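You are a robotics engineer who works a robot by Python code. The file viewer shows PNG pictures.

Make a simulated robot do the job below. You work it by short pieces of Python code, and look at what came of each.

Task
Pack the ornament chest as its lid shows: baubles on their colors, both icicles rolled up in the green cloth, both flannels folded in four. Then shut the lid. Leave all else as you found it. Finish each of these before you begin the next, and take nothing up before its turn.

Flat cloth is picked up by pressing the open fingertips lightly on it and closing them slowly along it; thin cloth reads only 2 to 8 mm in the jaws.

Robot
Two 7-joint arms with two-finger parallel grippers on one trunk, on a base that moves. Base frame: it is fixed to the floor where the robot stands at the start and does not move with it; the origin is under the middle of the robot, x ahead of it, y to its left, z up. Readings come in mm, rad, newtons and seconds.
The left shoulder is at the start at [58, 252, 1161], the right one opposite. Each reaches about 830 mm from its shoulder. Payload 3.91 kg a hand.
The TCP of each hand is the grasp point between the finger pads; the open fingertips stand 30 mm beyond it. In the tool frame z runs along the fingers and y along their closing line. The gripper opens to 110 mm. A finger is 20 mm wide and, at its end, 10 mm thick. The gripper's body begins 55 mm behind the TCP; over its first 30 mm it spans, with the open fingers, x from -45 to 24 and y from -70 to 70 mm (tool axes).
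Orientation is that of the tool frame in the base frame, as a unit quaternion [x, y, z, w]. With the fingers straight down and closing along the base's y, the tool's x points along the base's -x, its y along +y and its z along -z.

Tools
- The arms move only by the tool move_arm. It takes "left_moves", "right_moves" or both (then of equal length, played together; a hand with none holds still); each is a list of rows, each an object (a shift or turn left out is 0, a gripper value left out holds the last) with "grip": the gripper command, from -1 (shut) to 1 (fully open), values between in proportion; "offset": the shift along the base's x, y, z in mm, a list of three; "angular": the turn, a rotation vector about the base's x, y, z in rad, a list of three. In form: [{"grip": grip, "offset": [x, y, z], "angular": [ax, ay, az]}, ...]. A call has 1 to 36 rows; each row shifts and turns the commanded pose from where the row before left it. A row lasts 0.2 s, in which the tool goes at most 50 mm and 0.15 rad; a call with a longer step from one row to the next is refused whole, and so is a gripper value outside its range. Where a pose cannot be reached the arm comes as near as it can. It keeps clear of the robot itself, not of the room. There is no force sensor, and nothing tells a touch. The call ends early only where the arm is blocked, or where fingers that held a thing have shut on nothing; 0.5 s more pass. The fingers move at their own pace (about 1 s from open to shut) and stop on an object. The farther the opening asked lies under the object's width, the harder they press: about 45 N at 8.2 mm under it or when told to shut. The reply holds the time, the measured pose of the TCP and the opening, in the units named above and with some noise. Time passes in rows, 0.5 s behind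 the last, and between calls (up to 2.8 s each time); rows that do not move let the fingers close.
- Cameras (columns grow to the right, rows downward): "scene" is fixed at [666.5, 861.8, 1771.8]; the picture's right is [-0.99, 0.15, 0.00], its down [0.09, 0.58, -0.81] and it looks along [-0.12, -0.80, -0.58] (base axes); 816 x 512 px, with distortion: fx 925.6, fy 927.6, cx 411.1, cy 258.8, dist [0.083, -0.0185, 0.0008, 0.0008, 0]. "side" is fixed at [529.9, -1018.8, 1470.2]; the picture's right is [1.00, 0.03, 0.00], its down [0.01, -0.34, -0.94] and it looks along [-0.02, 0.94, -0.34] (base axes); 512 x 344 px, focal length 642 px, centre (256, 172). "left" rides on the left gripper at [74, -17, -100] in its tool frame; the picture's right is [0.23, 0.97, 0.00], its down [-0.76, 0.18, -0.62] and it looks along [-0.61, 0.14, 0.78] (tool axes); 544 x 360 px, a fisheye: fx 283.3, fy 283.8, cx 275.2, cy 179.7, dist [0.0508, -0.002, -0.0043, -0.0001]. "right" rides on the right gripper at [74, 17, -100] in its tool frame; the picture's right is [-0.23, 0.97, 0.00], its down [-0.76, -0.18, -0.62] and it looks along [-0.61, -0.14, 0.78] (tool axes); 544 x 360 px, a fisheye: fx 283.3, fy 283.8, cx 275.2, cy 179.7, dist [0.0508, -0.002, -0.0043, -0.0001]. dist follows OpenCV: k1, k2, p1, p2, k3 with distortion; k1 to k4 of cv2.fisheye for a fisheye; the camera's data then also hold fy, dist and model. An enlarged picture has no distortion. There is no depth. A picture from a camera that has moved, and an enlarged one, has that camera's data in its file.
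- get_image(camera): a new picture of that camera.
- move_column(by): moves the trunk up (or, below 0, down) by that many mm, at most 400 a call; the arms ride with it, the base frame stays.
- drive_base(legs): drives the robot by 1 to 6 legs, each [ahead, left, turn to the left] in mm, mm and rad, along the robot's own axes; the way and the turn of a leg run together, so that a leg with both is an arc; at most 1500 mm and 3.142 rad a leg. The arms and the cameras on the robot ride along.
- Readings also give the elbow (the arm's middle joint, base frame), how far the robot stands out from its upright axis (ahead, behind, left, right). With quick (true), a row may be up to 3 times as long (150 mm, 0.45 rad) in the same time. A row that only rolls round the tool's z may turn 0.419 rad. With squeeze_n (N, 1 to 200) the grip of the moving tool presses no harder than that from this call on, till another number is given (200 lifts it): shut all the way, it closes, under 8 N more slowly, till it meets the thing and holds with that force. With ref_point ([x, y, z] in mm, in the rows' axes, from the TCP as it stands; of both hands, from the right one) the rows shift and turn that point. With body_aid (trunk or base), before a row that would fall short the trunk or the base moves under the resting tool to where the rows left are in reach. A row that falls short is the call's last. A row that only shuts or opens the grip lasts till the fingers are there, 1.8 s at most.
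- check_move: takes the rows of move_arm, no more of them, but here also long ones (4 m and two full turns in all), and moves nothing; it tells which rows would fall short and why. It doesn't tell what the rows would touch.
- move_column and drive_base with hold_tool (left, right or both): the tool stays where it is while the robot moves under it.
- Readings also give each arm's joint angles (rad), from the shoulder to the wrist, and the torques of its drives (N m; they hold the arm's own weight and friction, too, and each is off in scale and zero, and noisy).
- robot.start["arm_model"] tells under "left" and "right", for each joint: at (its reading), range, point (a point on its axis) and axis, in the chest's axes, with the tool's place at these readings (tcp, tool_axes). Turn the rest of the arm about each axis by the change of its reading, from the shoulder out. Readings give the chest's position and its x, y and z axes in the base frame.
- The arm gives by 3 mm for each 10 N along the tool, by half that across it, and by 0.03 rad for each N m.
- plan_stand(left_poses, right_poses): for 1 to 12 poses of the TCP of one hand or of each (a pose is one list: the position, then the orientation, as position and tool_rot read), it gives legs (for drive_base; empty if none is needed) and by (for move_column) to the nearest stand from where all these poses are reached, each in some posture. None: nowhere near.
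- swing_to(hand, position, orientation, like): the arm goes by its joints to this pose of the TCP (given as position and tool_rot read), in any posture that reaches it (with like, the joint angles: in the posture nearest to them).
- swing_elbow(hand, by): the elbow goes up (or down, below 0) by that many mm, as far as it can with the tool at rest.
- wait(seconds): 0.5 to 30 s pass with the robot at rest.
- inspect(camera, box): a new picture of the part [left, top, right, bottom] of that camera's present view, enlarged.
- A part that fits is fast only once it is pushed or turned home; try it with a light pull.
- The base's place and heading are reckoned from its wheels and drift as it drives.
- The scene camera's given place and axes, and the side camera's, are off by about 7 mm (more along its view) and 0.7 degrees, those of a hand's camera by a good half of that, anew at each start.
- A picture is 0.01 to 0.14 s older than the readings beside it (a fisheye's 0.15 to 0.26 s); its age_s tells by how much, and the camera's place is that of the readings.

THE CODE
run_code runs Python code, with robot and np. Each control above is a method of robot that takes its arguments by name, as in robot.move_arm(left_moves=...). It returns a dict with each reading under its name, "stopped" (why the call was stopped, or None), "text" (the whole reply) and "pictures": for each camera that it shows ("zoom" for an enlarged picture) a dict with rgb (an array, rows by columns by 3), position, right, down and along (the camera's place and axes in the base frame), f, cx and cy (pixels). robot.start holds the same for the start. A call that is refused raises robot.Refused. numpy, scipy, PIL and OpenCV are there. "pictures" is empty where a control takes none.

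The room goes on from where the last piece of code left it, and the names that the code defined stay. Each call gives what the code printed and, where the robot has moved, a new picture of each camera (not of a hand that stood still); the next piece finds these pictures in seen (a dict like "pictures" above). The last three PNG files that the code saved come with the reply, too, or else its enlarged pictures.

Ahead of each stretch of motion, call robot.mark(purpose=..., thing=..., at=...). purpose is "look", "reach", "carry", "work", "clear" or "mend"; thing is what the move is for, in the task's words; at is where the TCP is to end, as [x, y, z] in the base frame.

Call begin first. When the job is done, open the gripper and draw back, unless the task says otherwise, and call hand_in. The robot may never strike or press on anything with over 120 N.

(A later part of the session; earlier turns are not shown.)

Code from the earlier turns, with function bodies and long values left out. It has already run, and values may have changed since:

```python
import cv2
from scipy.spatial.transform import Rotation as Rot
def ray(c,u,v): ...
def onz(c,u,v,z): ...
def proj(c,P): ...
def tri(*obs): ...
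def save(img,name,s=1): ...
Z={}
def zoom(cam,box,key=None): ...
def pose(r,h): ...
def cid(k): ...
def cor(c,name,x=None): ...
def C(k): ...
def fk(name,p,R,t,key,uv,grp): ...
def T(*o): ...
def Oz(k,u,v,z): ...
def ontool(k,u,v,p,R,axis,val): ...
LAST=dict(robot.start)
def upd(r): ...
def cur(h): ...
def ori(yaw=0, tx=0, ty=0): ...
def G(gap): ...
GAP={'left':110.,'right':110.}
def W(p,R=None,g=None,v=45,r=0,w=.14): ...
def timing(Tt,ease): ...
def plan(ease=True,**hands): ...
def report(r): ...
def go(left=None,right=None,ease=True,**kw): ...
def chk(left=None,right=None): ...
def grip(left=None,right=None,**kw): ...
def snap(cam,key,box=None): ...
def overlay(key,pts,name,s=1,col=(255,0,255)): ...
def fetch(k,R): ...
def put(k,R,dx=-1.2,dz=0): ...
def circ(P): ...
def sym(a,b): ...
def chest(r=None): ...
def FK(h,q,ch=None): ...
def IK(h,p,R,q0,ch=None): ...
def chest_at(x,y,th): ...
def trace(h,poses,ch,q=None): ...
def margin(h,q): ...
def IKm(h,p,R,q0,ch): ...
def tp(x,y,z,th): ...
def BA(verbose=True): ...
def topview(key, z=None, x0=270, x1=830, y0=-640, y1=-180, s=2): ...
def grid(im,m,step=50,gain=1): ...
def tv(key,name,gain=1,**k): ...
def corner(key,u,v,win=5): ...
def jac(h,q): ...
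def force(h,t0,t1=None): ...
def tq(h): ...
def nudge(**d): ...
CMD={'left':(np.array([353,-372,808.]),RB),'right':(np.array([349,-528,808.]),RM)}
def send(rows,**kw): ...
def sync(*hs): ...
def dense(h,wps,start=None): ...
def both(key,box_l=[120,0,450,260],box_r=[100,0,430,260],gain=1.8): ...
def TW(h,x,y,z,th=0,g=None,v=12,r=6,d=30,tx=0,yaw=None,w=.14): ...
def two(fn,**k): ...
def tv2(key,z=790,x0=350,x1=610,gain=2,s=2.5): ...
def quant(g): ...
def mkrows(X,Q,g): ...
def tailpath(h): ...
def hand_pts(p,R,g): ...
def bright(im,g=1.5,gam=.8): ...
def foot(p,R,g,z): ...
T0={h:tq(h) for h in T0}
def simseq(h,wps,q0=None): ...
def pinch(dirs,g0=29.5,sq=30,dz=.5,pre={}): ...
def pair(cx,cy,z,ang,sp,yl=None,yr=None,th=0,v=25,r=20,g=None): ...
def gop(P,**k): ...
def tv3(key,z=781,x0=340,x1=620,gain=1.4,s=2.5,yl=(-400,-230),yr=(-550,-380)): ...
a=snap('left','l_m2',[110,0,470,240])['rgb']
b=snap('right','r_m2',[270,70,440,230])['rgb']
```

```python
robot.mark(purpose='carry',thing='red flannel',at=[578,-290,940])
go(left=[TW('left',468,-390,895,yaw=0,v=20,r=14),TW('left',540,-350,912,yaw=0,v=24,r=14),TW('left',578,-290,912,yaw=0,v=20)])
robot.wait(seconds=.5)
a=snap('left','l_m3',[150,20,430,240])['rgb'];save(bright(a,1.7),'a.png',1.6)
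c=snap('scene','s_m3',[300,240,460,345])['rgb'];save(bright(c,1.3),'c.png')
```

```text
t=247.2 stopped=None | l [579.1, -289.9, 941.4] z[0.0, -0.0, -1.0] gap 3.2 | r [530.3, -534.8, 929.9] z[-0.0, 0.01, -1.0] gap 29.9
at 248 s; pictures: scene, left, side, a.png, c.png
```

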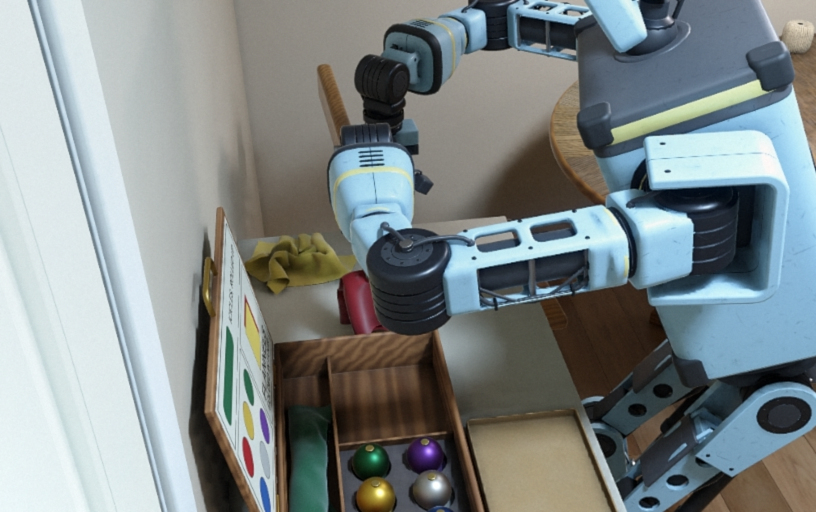

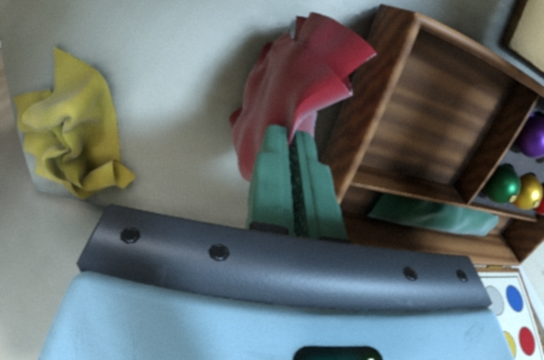

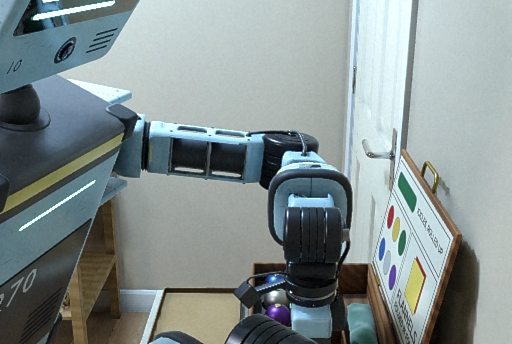

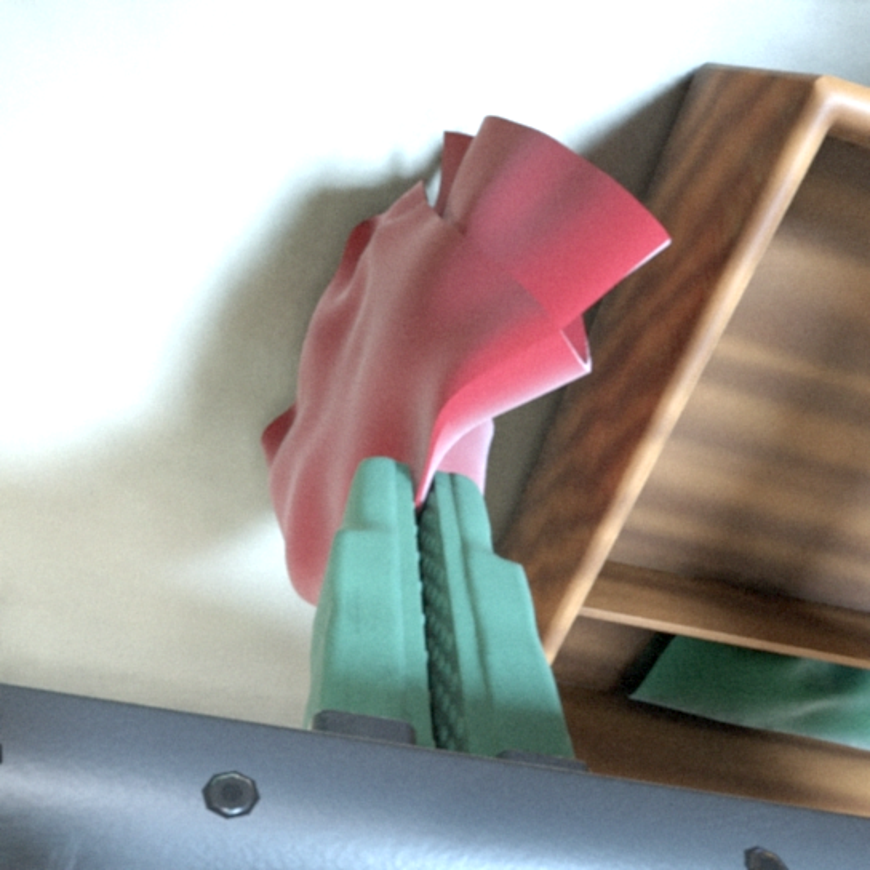

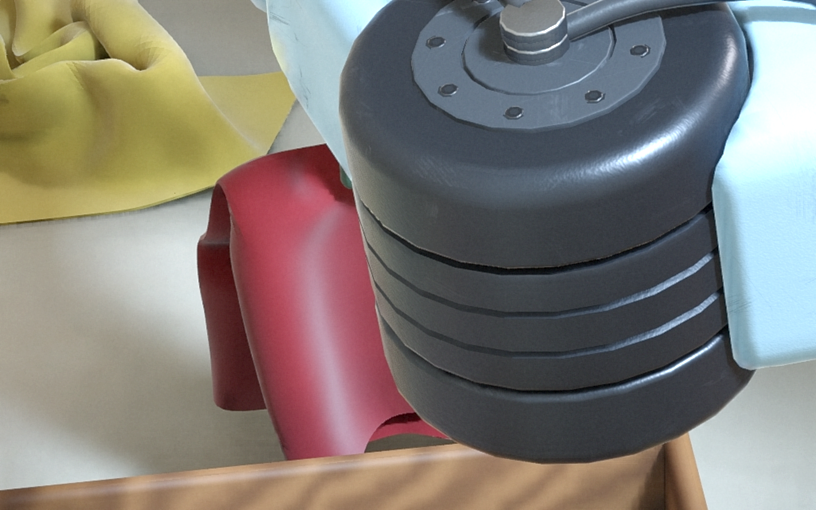

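```python
p0=np.array([579,-290,928.])
def along(key,u,v,zs):
    for z in zs:
        p=Oz(key,u,v,z);print('   ',p,round(np.linalg.norm(p-p0),1))
for nm,(u,v),zs in [('low ridge end',(670,240),[910,900,890,880]),('top ridge end',(590,370),[920,910,900,890]),('D corner',(445,133),[820,800]),('C corner',(420,183),[820,800]),('crease corner -y',(263,440),[820,800]),('lobe',(490,118),[870,850,830])]:
    print(nm);along('l_m3',u/1.6,v/1.6,zs)
```

```text
low ridge end
    [ 520.  -261.5  910. ] 68.0
    [ 521.2 -257.5  900. ] 72.0
    [ 522.5 -253.4  890. ] 77.3
    [ 523.7 -249.4  880. ] 83.7
top ridge end
    [ 540.5 -269.2  920. ] 44.5
    [ 543.5 -265.5  910. ] 46.7
    [ 546.5 -261.7  900. ] 51.4
    [ 549.5 -258.   890. ] 57.8
D corner
    [ 521.5 -293.1  820. ] 122.4
    [ 523.1 -291.2  800. ] 139.7
C corner
    [ 533.9 -296.4  820. ] 117.2
    [ 536.6 -294.7  800. ] 134.9
crease corner -y
    [ 617.4 -326.7  820. ] 120.4
    [ 627.7 -327.8  800. ] 142.1
lobe
    [ 513.  -290.1  870. ] 87.9
    [ 514.1 -287.3  850. ] 101.5
    [ 515.2 -284.4  830. ] 117.1
at 248 s; pictures: none, as the robot has not moved
```

```python
L=[TW('left',575,-298,920,yaw=-60,v=20,r=5,w=.148),TW('left',571,-292,918,yaw=-120,v=20,r=5,w=.148),TW('left',568,-272,900,yaw=-180,v=20,w=.148)]
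chk(L)
robot.mark(purpose='carry',thing='red flannel',at=[568,-272,930])
go(left=L)
a=snap('left','l_m4',[150,20,430,240])['rgb'];save(bright(a,1.7),'a.png',1.6)
c=snap('scene','s_m4',[300,240,460,345])['rgb'];save(bright(c,1.3),'c.png')
```

```text
23 rows every row is in reach
t=252.9 stopped=None | l [568.8, -271.8, 928.4] z[-0.0, 0.01, -1.0] gap 3.2 | r [530.2, -534.8, 929.8] z[-0.0, 0.01, -1.0] gap 29.9
at 254 s; pictures: scene, left, side, a.png, c.png
```

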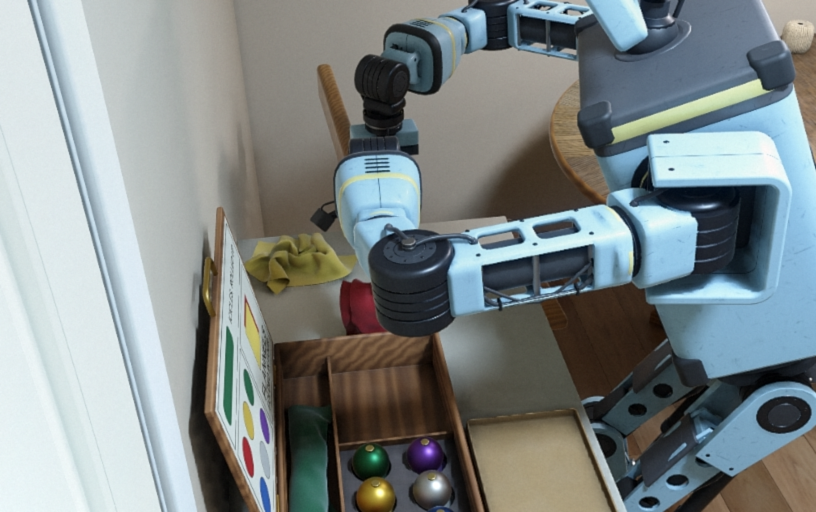

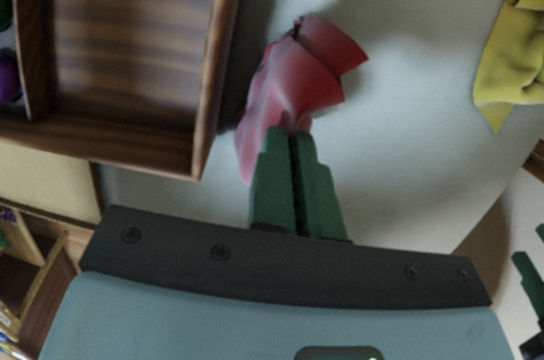

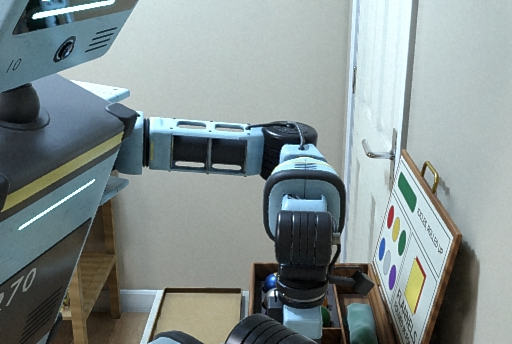

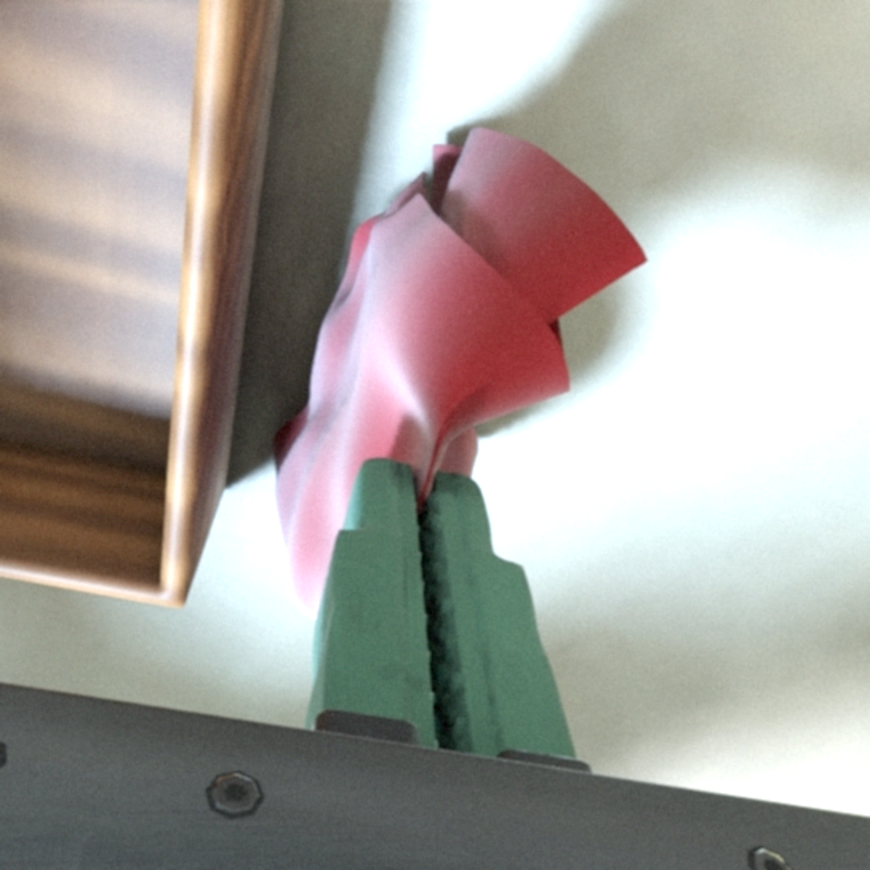

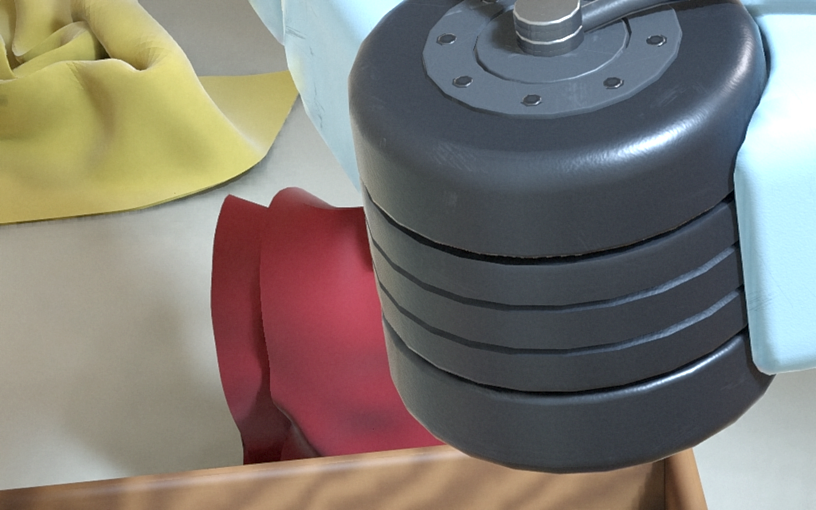

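```python
L=[TW('left',568,-225,884,yaw=-180,v=18,r=10),TW('left',568,-165,876,yaw=-180,tx=-6,v=18,r=12),TW('left',568,-118,845,yaw=-180,tx=-10,v=15,r=12),TW('left',568,-92,815,yaw=-180,tx=-12,v=12)]
chk(L)
robot.mark(purpose='carry',thing='red flannel',at=[568,-74,832])
go(left=L)
a=snap('left','l_m5',[130,0,480,260])['rgb'];save(bright(a,1.9),'a.png',1.6)
c=snap('scene','s_m5',[300,320,470,460])['rgb'];save(bright(c,1.3),'c.png')
```

```text
15 rows every row is in reach
t=256.8 stopped=None | l [568.4, -85.7, 843.9] z[-0.0, -0.21, -0.98] gap 3.2 | r [530.2, -534.7, 929.9] z[-0.0, 0.01, -1.0] gap 29.9
at 257 s; pictures: scene, left, side, a.png, c.png
```

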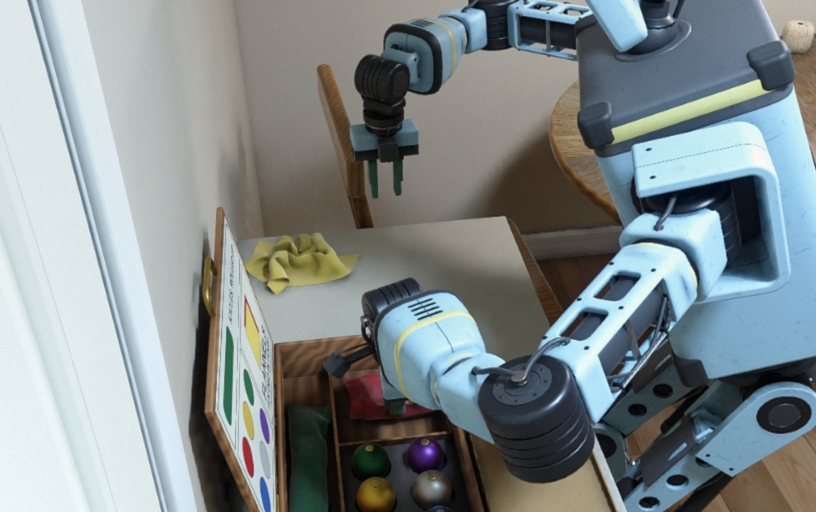

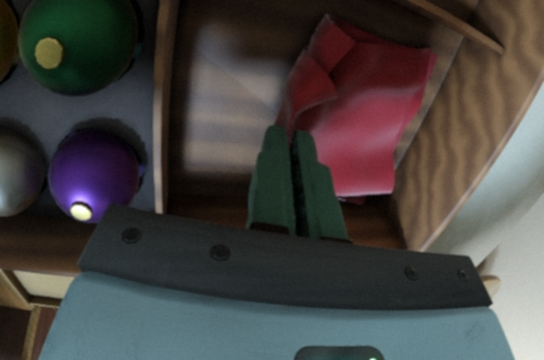

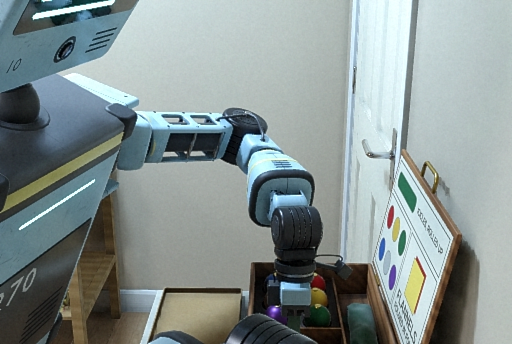

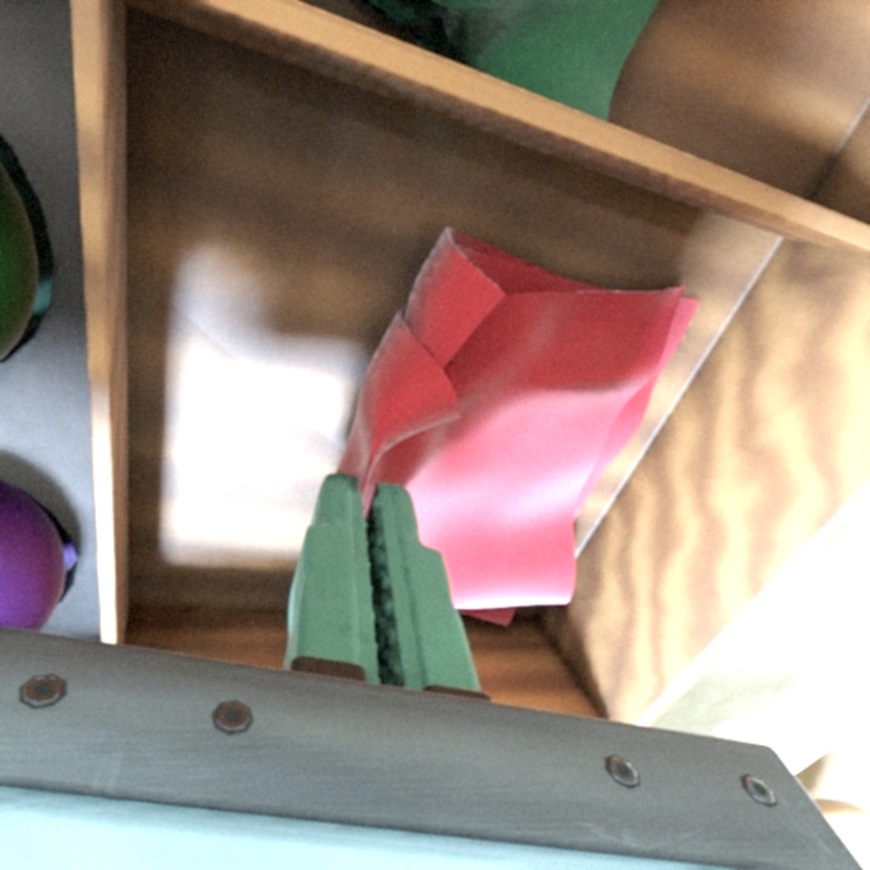

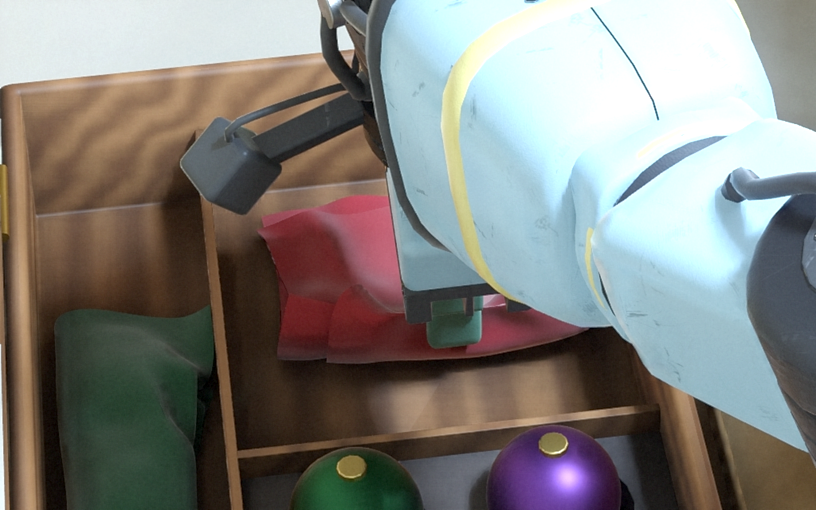

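```python
snap('left','l_m5f')
print('purple cap',T(('l_m5f',82,211),('s_m5',553,442)))
print('green cap',T(('l_m5f',49,52),('s_m5',351,467)))
k=1.6
print('low ridge end',T(('l_m5',503/k,293/k),('s_m5',288,292)))
print('top ridge end',T(('l_m5',459/k,415/k),('s_m5',357,285)))
print('front low',T(('l_m5',448/k,229/k),('s_m5',278,358)))
print('front top',T(('l_m5',401/k,313/k),('s_m5',327,362)))
print('A corner',T(('l_m5',683/k,287/k),('s_m5',258,232)))
print('B corner',T(('l_m5',698/k,299/k),('s_m5',263,217)))
for z in (790,800):print(Oz('l_m5',572/k,603/k,z),Oz('l_m5',510/k,625/k,z))
a=snap('left','l_m5z',[250,10,450,210])['rgb'];save(bright(a,1.7),'a.png',1.7)
c=snap('scene','s_m5z',[335,365,405,425])['rgb'];save(bright(c,1.4),'c.png')
```

```text
purple cap (array([543.4,   7.2, 846.6]), [3.1, 3.1])
green cap (array([617. ,   7.7, 848.2]), [2.1, 2.1])
low ridge end (array([631. , -99.2, 834.3]), [1.8, 1.8])
top ridge end (array([ 603.5, -105.6,  826.4]), [2.2, 2.2])
front low (array([636.6, -98.2, 800.8]), [1.7, 1.7])
front top (array([617.5, -93.6, 799.9]), [1.5, 1.5])
A corner (array([ 639.2, -153.9,  816.5]), [1.5, 1.5])
B corner (array([ 637.5, -151.6,  825.7]), [2.3, 2.3])
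[ 516.6 -214.6  790. ] [ 501.9 -189.3  790. ]
[ 525.3 -202.7  800. ] [ 511.6 -179.1  800. ]
at 257 s; pictures: a.png, c.png
```

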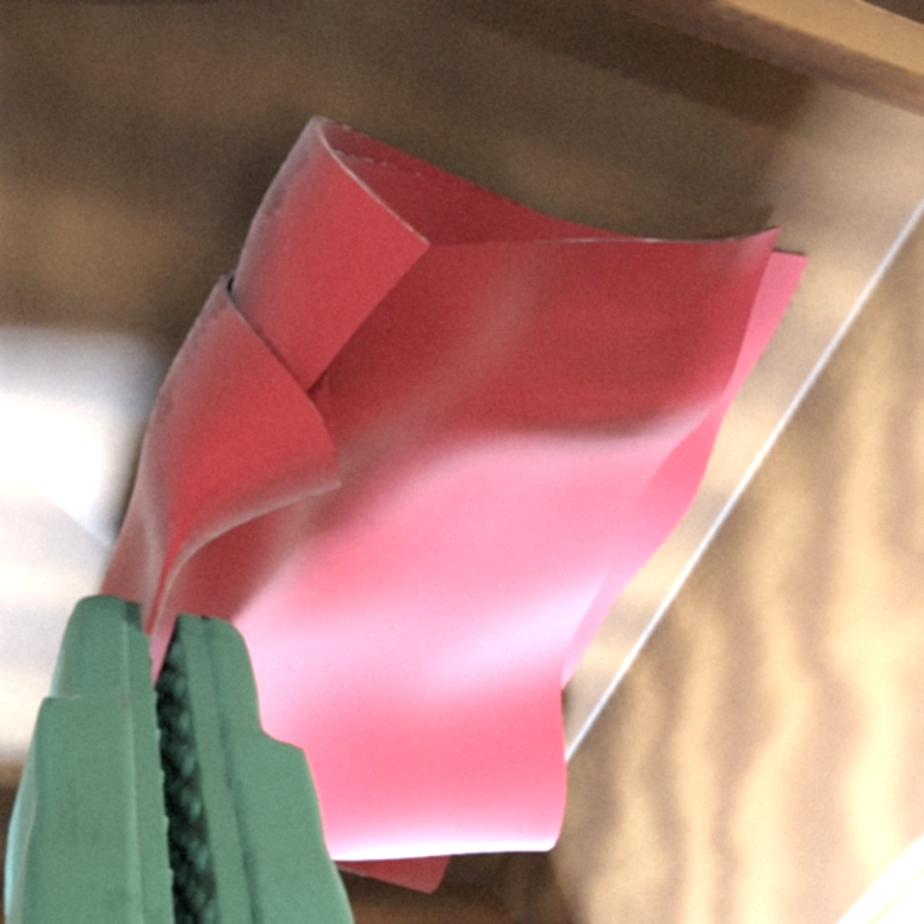

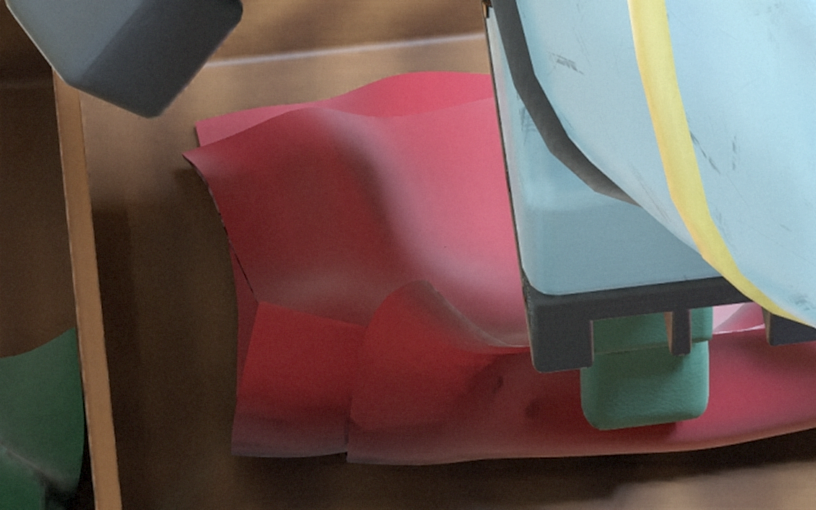

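```python
def edges(key,name,s=1.7,sig=6):
    im=Z[key]['rgb'].astype(np.float32);g=np.log(im[...,0]*.6+im[...,1]*.4+8)
    d=cv2.GaussianBlur(g,(0,0),1.1)-cv2.GaussianBlur(g,(0,0),sig);save(np.repeat(np.clip(128+d*1100,0,255)[...,None],3,2),name,s)
snap('left','l_m5y',[300,10,450,160]);edges('l_m5y','a.png');edges('s_m5z','c.png',1.2)
```

```text
at 257 s; pictures: a.png, c.png
```

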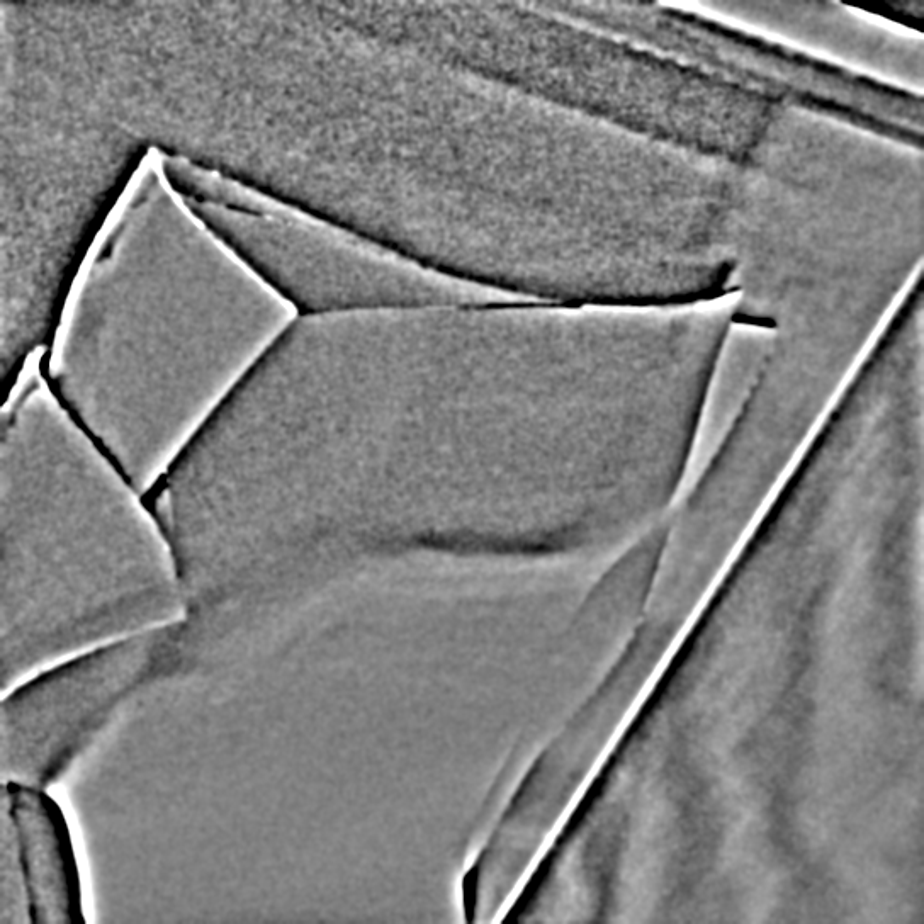

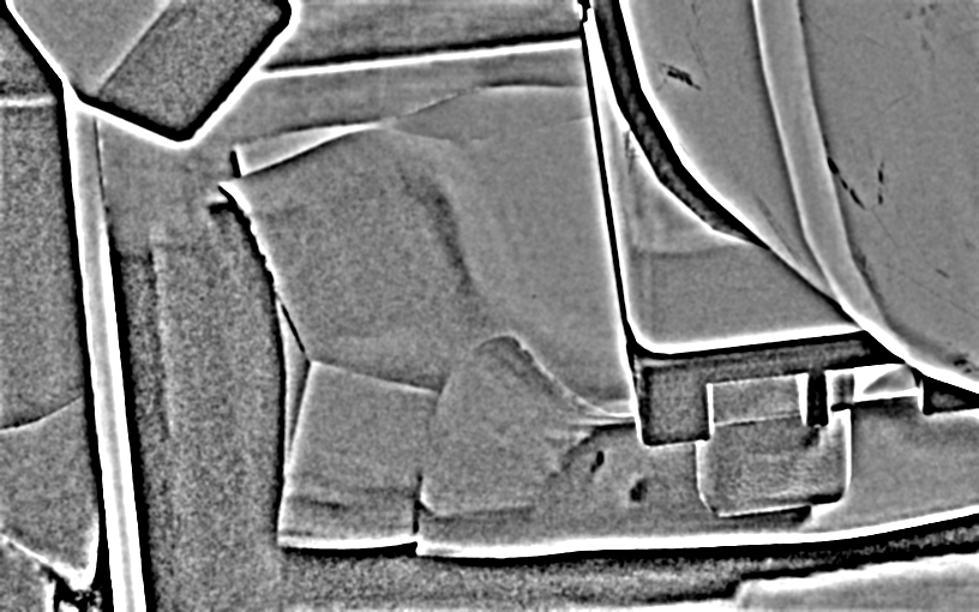

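```python
robot.mark(purpose='carry',thing='red flannel',at=[568,-70,834])
go(left=[TW('left',568,-80,806,yaw=-180,tx=-20,v=8,w=.06)])
robot.mark(purpose='clear',thing='red flannel',at=[568,-60,880])
grip(left=18)
go(left=[TW('left',568,-62,812,yaw=-180,tx=-18,g=18,v=8,r=4),TW('left',568,-62,850,yaw=-180,tx=-8,g=18,v=16)])
a=snap('left','l_m6',[130,0,480,260])['rgb'];save(bright(a,1.7),'a.png',1.6)
c=snap('scene','s_m6',[325,355,455,450])['rgb'];save(bright(c,1.3),'c.png')
```

```text
t=257.8 stopped=None | l [568.9, -69.5, 833.5] z[0.0, -0.34, -0.94] gap 3.2 | r [530.3, -534.7, 929.9] z[-0.0, 0.01, -1.0] gap 29.9
t=258.4 stopped=None | l [568.8, -69.7, 833.6] z[0.0, -0.34, -0.94] gap 18.0 | r [530.3, -534.9, 929.8] z[-0.0, 0.01, -1.0] gap 29.9
t=260.1 stopped=None | l [569.3, -58.2, 878.8] z[-0.0, -0.14, -0.99] gap 18.0 | r [530.4, -534.9, 929.9] z[-0.0, 0.01, -1.0] gap 29.9
at 260 s; pictures: scene, left, side, a.png, c.png
```

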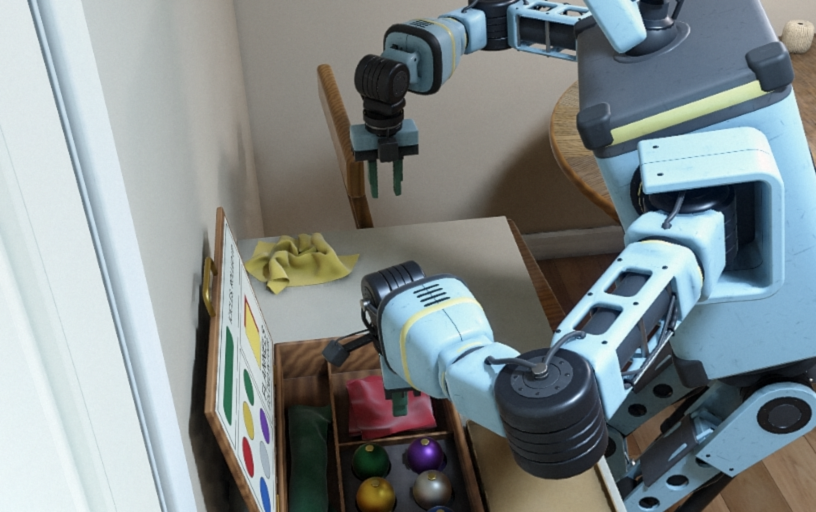

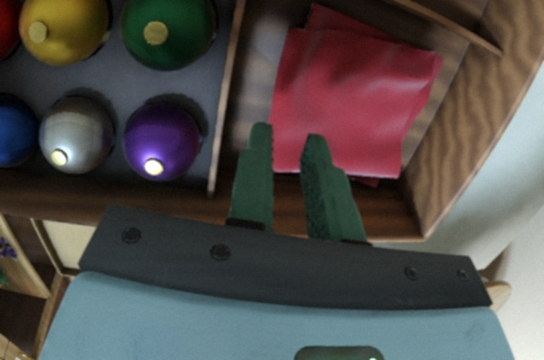

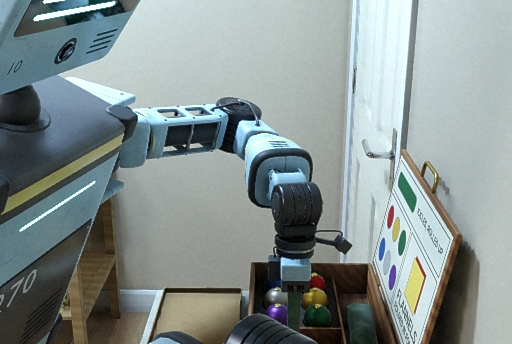

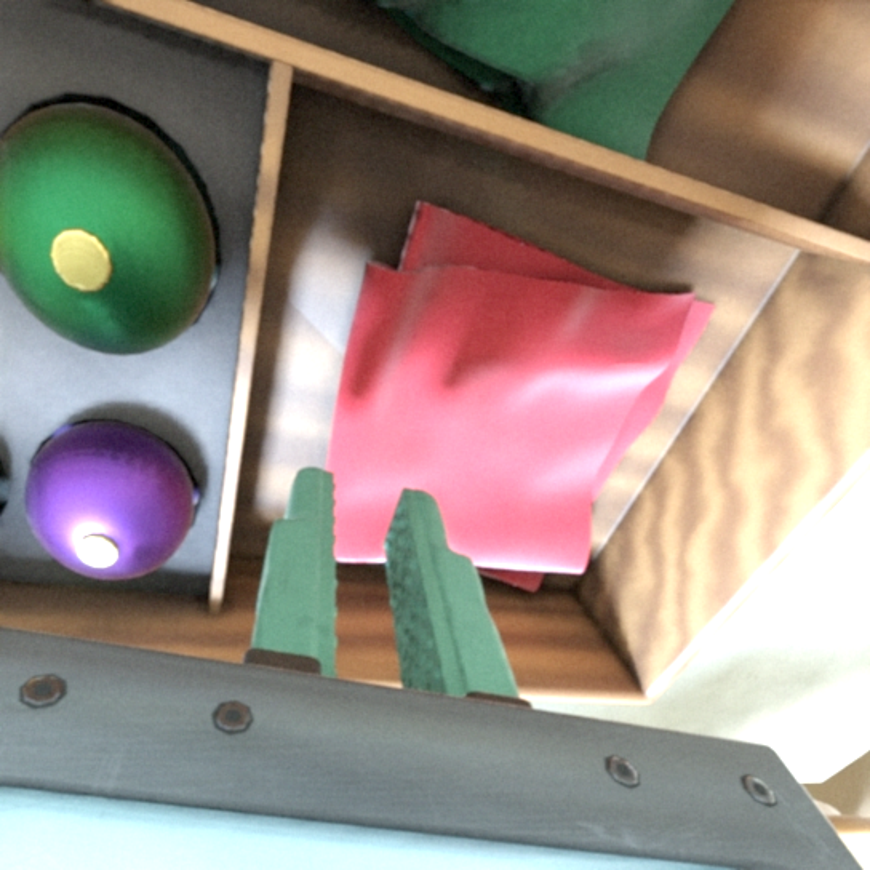

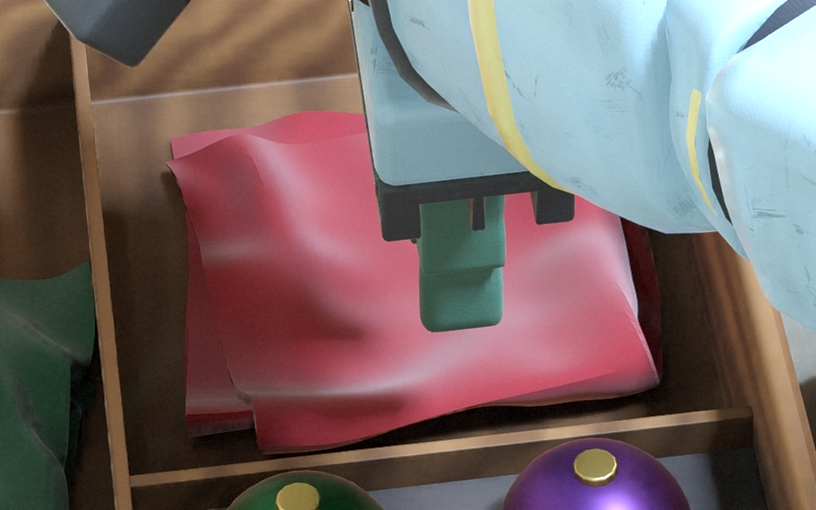

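```python
snap('left','l_m6f')
a,m=topview('l_m6f',z=793,x0=480,x1=680,y0=-230,y1=-10,s=3.5);save(grid(a,m,25,1.6),'o2.png')
def pose(w): return w['p'].tolist()+w['R'].as_quat().tolist()
wl=TW('left',608,-509,777,yaw=-12);wr=TW('right',668,-584,777,yaw=108)
r=robot.plan_stand(left_poses=[pose(wl)],right_poses=[pose(wr)]);print(r['text'])
for h,w in (('left',wl),('right',wr)):
    p,R=CMD[h];print(h,robot.check_move(**{h+'_moves':[dict(offset=(w['p']-p).tolist(),angular=(w['R']*R.inv()).as_rotvec().tolist())]})['text'])
print(LAST['chest position'],LAST['chest axes'],LAST['trunk travel left (down, up)'])
```

```text
legs: [[150.0, 0.0, 0.0], [0.0, 0.0, -0.262]]
by: 0.0
left left hand would fall short: row 1 (row 1: the arm would meet the robot's body; short by 39.0 mm and 0.244 rad; no clear posture reaches the last pose from here; it does with the base 71.0 mm ahead and -71.0 to the left; it does with the tool turned by [-0.436, -0.279, 0.0] rad about the base axes; with body_aid the robot looks for a place from which the rows are in reach)
right every row is in reach
[142.5, -233.0, 1168.6] [[0.8802, -0.2319, -0.4141], [0.2548, 0.967, 0.0], [0.4005, -0.1055, 0.9102]] [-423.0, 92.0]
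at 260 s; pictures: scene, side, o2.png
```

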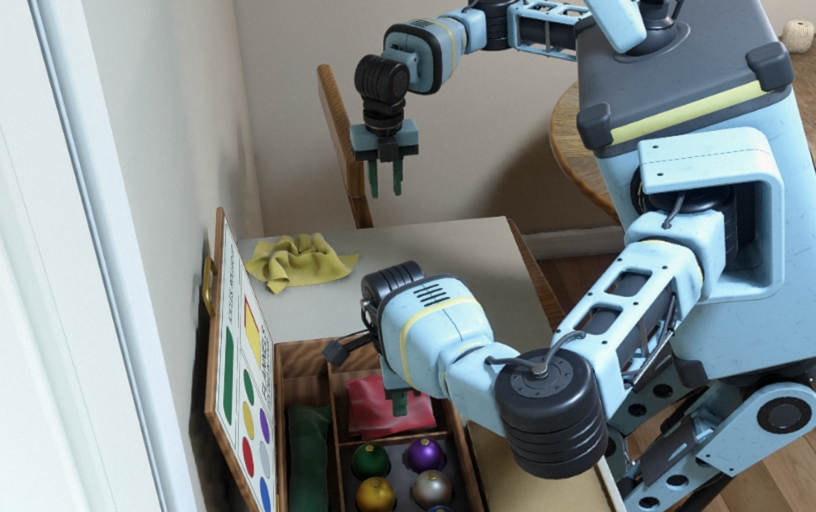

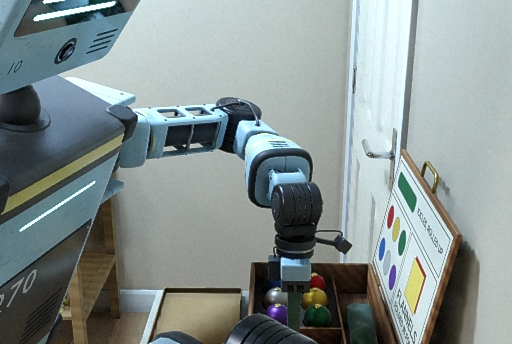

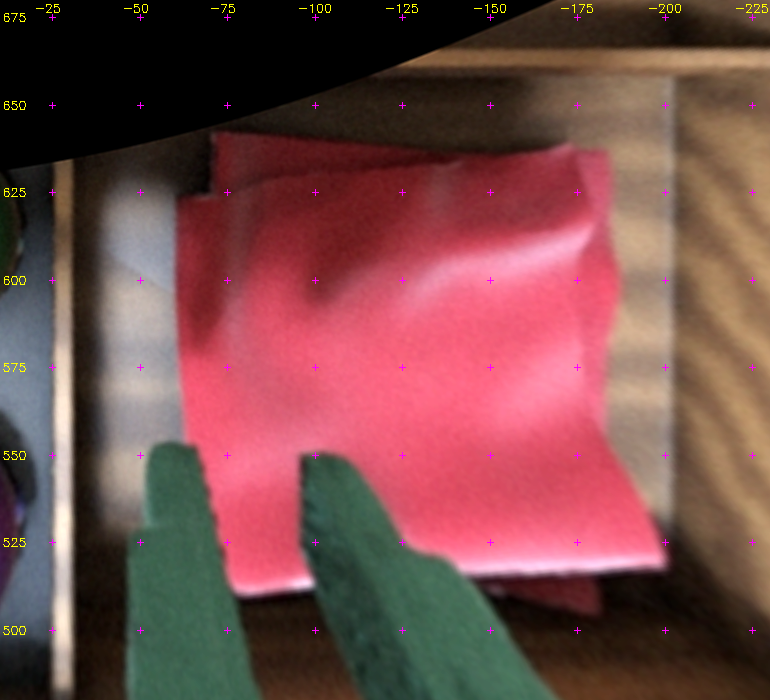

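```python
snap('right','r_y1',[30,10,260,200])
pts=foot(np.array([607,-508,811.]),ori(118),0,781)
overlay('r_y1',pts,'a.png',1.8)
snap('scene','s_y1',[235,220,370,305])
print(T(('s_y1',1047/1.4,285/1.4),('r_m0',221,92)))
print(T(('s_y1',203/1.4,173/1.4),('r_m0',47,70)))
a,m=topview('r_y1',z=781,x0=560,x1=820,y0=-640,y1=-410,s=3.5);save(grid(a,m,25,1.7),'o2.png')
```

```text
(array([ 583.2, -524.1,  785.3]), [0.0, 0.0])
(array([ 763.6, -595.5,  784. ]), [1.6, 1.6])
at 260 s; pictures: a.png, o2.png
```

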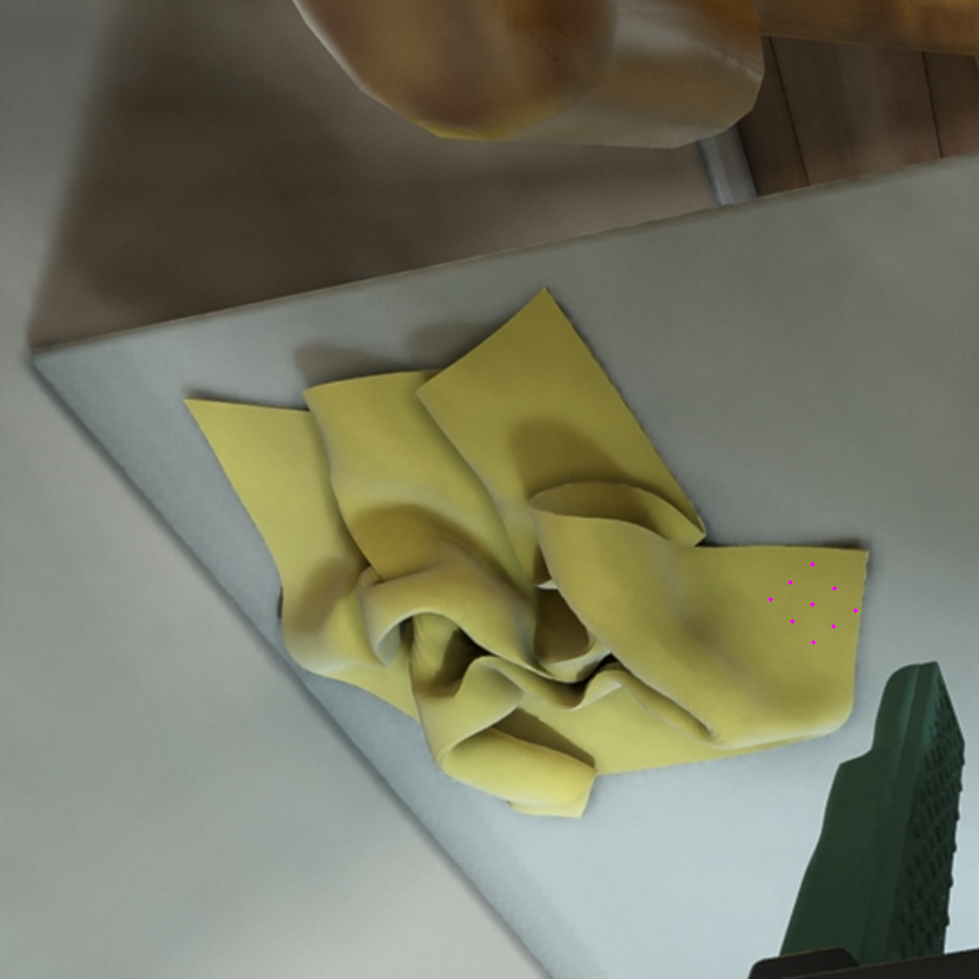

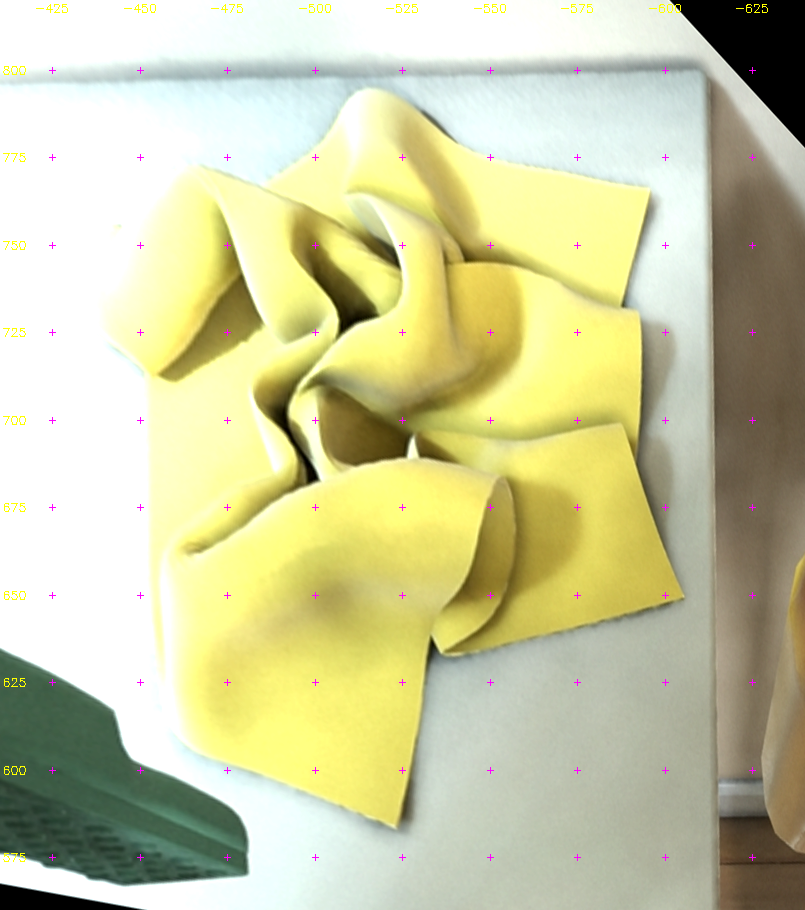

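```python
L=[TW('left',566,-90,885,yaw=-165,g=24,v=22,r=12),TW('left',548,-220,895,yaw=-110,g=30,v=30,r=15),TW('left',522,-325,875,yaw=-55,g=30,v=28)]
R=[TW('right',580,-515,870,yaw=108,g=12,v=22,r=12),TW('right',610,-507,820,yaw=118,g=0,v=18,r=8),TW('right',610,-507,789,yaw=118,g=0,v=10)]
chk(L,R)
robot.mark(purpose='reach',thing='yellow flannel',at=[610,-507,808])
go(left=L,right=R)
T0['right']=tq('right')
go(right=[TW('right',610,-507,777.8,yaw=118,g=0,v=6)])
print(force('right',T0['right']))
b=snap('right','r_y2',[60,0,380,230])['rgb'];save(bright(b,1.4),'b.png',1.6)
```

```text
18 rows every row is in reach
Traceback (most recent call last):
  File "code128", line 5, in <module>
    go(left=L,right=R)
    ~~^^^^^^^^^^^^^^^^
  File "code13", line 71, in go
    def go(left=None,right=None,ease=True,**kw): return send(plan(ease,left=left,right=right),**kw)
                                                        ~~~~^^^^^^^^^^^^^^^^^^^^^^^^^^^^^^^^^^^^^^^
  File "code42", line 13, in send
    report(r)
    ~~~~~~^^^
  File "code13", line 61, in report
    p,R=pose(r,h);s+=' | %s %s z%s gap %.1f'%(h[0],p.round(1).tolist(),R.apply([0,0,1]).round(2).tolist(),r[h+'_finger_gap'])
        ~~~~^^^^^
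TypeError: pose() takes 1 positional argument but 2 were given
at 264 s; pictures: scene, right, left, side
```

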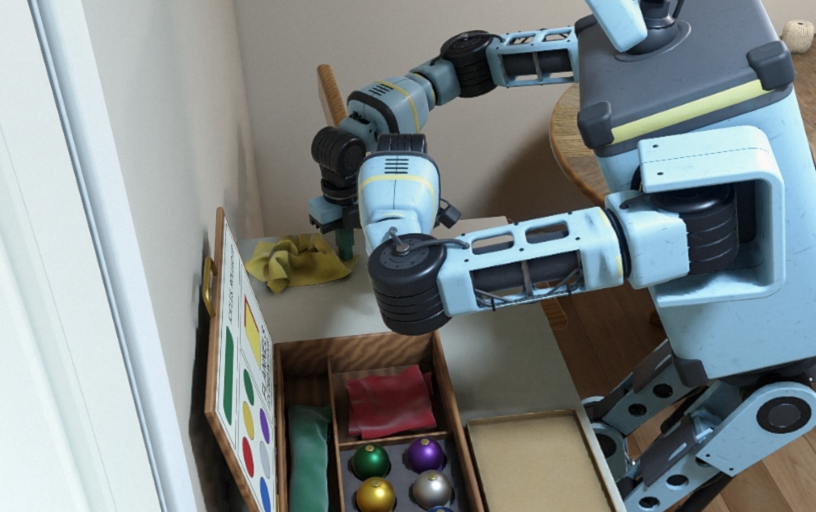

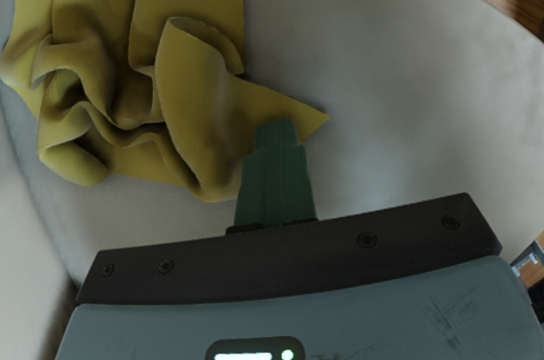

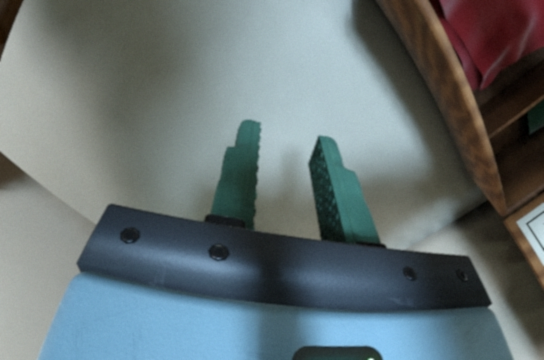

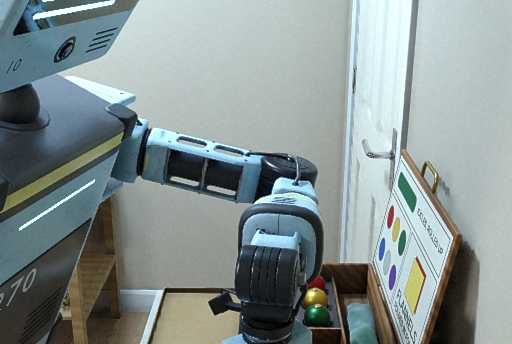

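```python
def pose(r,h): return np.array(r[h+'_position'],float),Rot.from_quat(r[h+'_tool_rot'])
print(cur('left')[0],cur('right')[0],CMD['right'][0],GAP)
T0['right']=tq('right')
go(right=[TW('right',610,-507,777.8,yaw=118,g=0,v=6)])
f=force('right',T0['right']);print(f,cur('right')[0])
if 2<f[2]<20:
    robot.mark(purpose='work',thing='yellow flannel',at=[560,-458,808])
    go(right=[TW('right',560,-458,777.8,yaw=88,g=0,v=10)])
    print(force('right',T0['right']))
b=snap('right','r_y2',[20,0,380,240])['rgb'];save(bright(b,1.4),'b.png',1.6)
c=snap('scene','s_y2',[235,220,400,320])['rgb'];save(bright(c,1.3),'c.png',1.2)
```

```text
[ 522.8 -325.1  903.7] [ 610.3 -507.3  819.1] [ 609.99 -507.    819.  ] {'left': 30.002499999999998, 'right': 0.0}
t=264.9 stopped=None | l [522.4, -324.8, 904.6] z[-0.0, 0.0, -1.0] gap 30.2 | r [610.2, -507.4, 810.4] z[-0.0, -0.0, -1.0] gap 0.0
[-1.1 -0.4  7. ] [ 610.2 -507.4  810.4]
t=267.1 stopped=None | l [522.6, -324.9, 904.3] z[-0.0, 0.0, -1.0] gap 30.2 | r [561.8, -458.9, 810.5] z[0.0, -0.0, -1.0] gap 0.0
[ 1.1 -2.2  8.3]
at 267 s; pictures: scene, right, side, b.png, c.png
```

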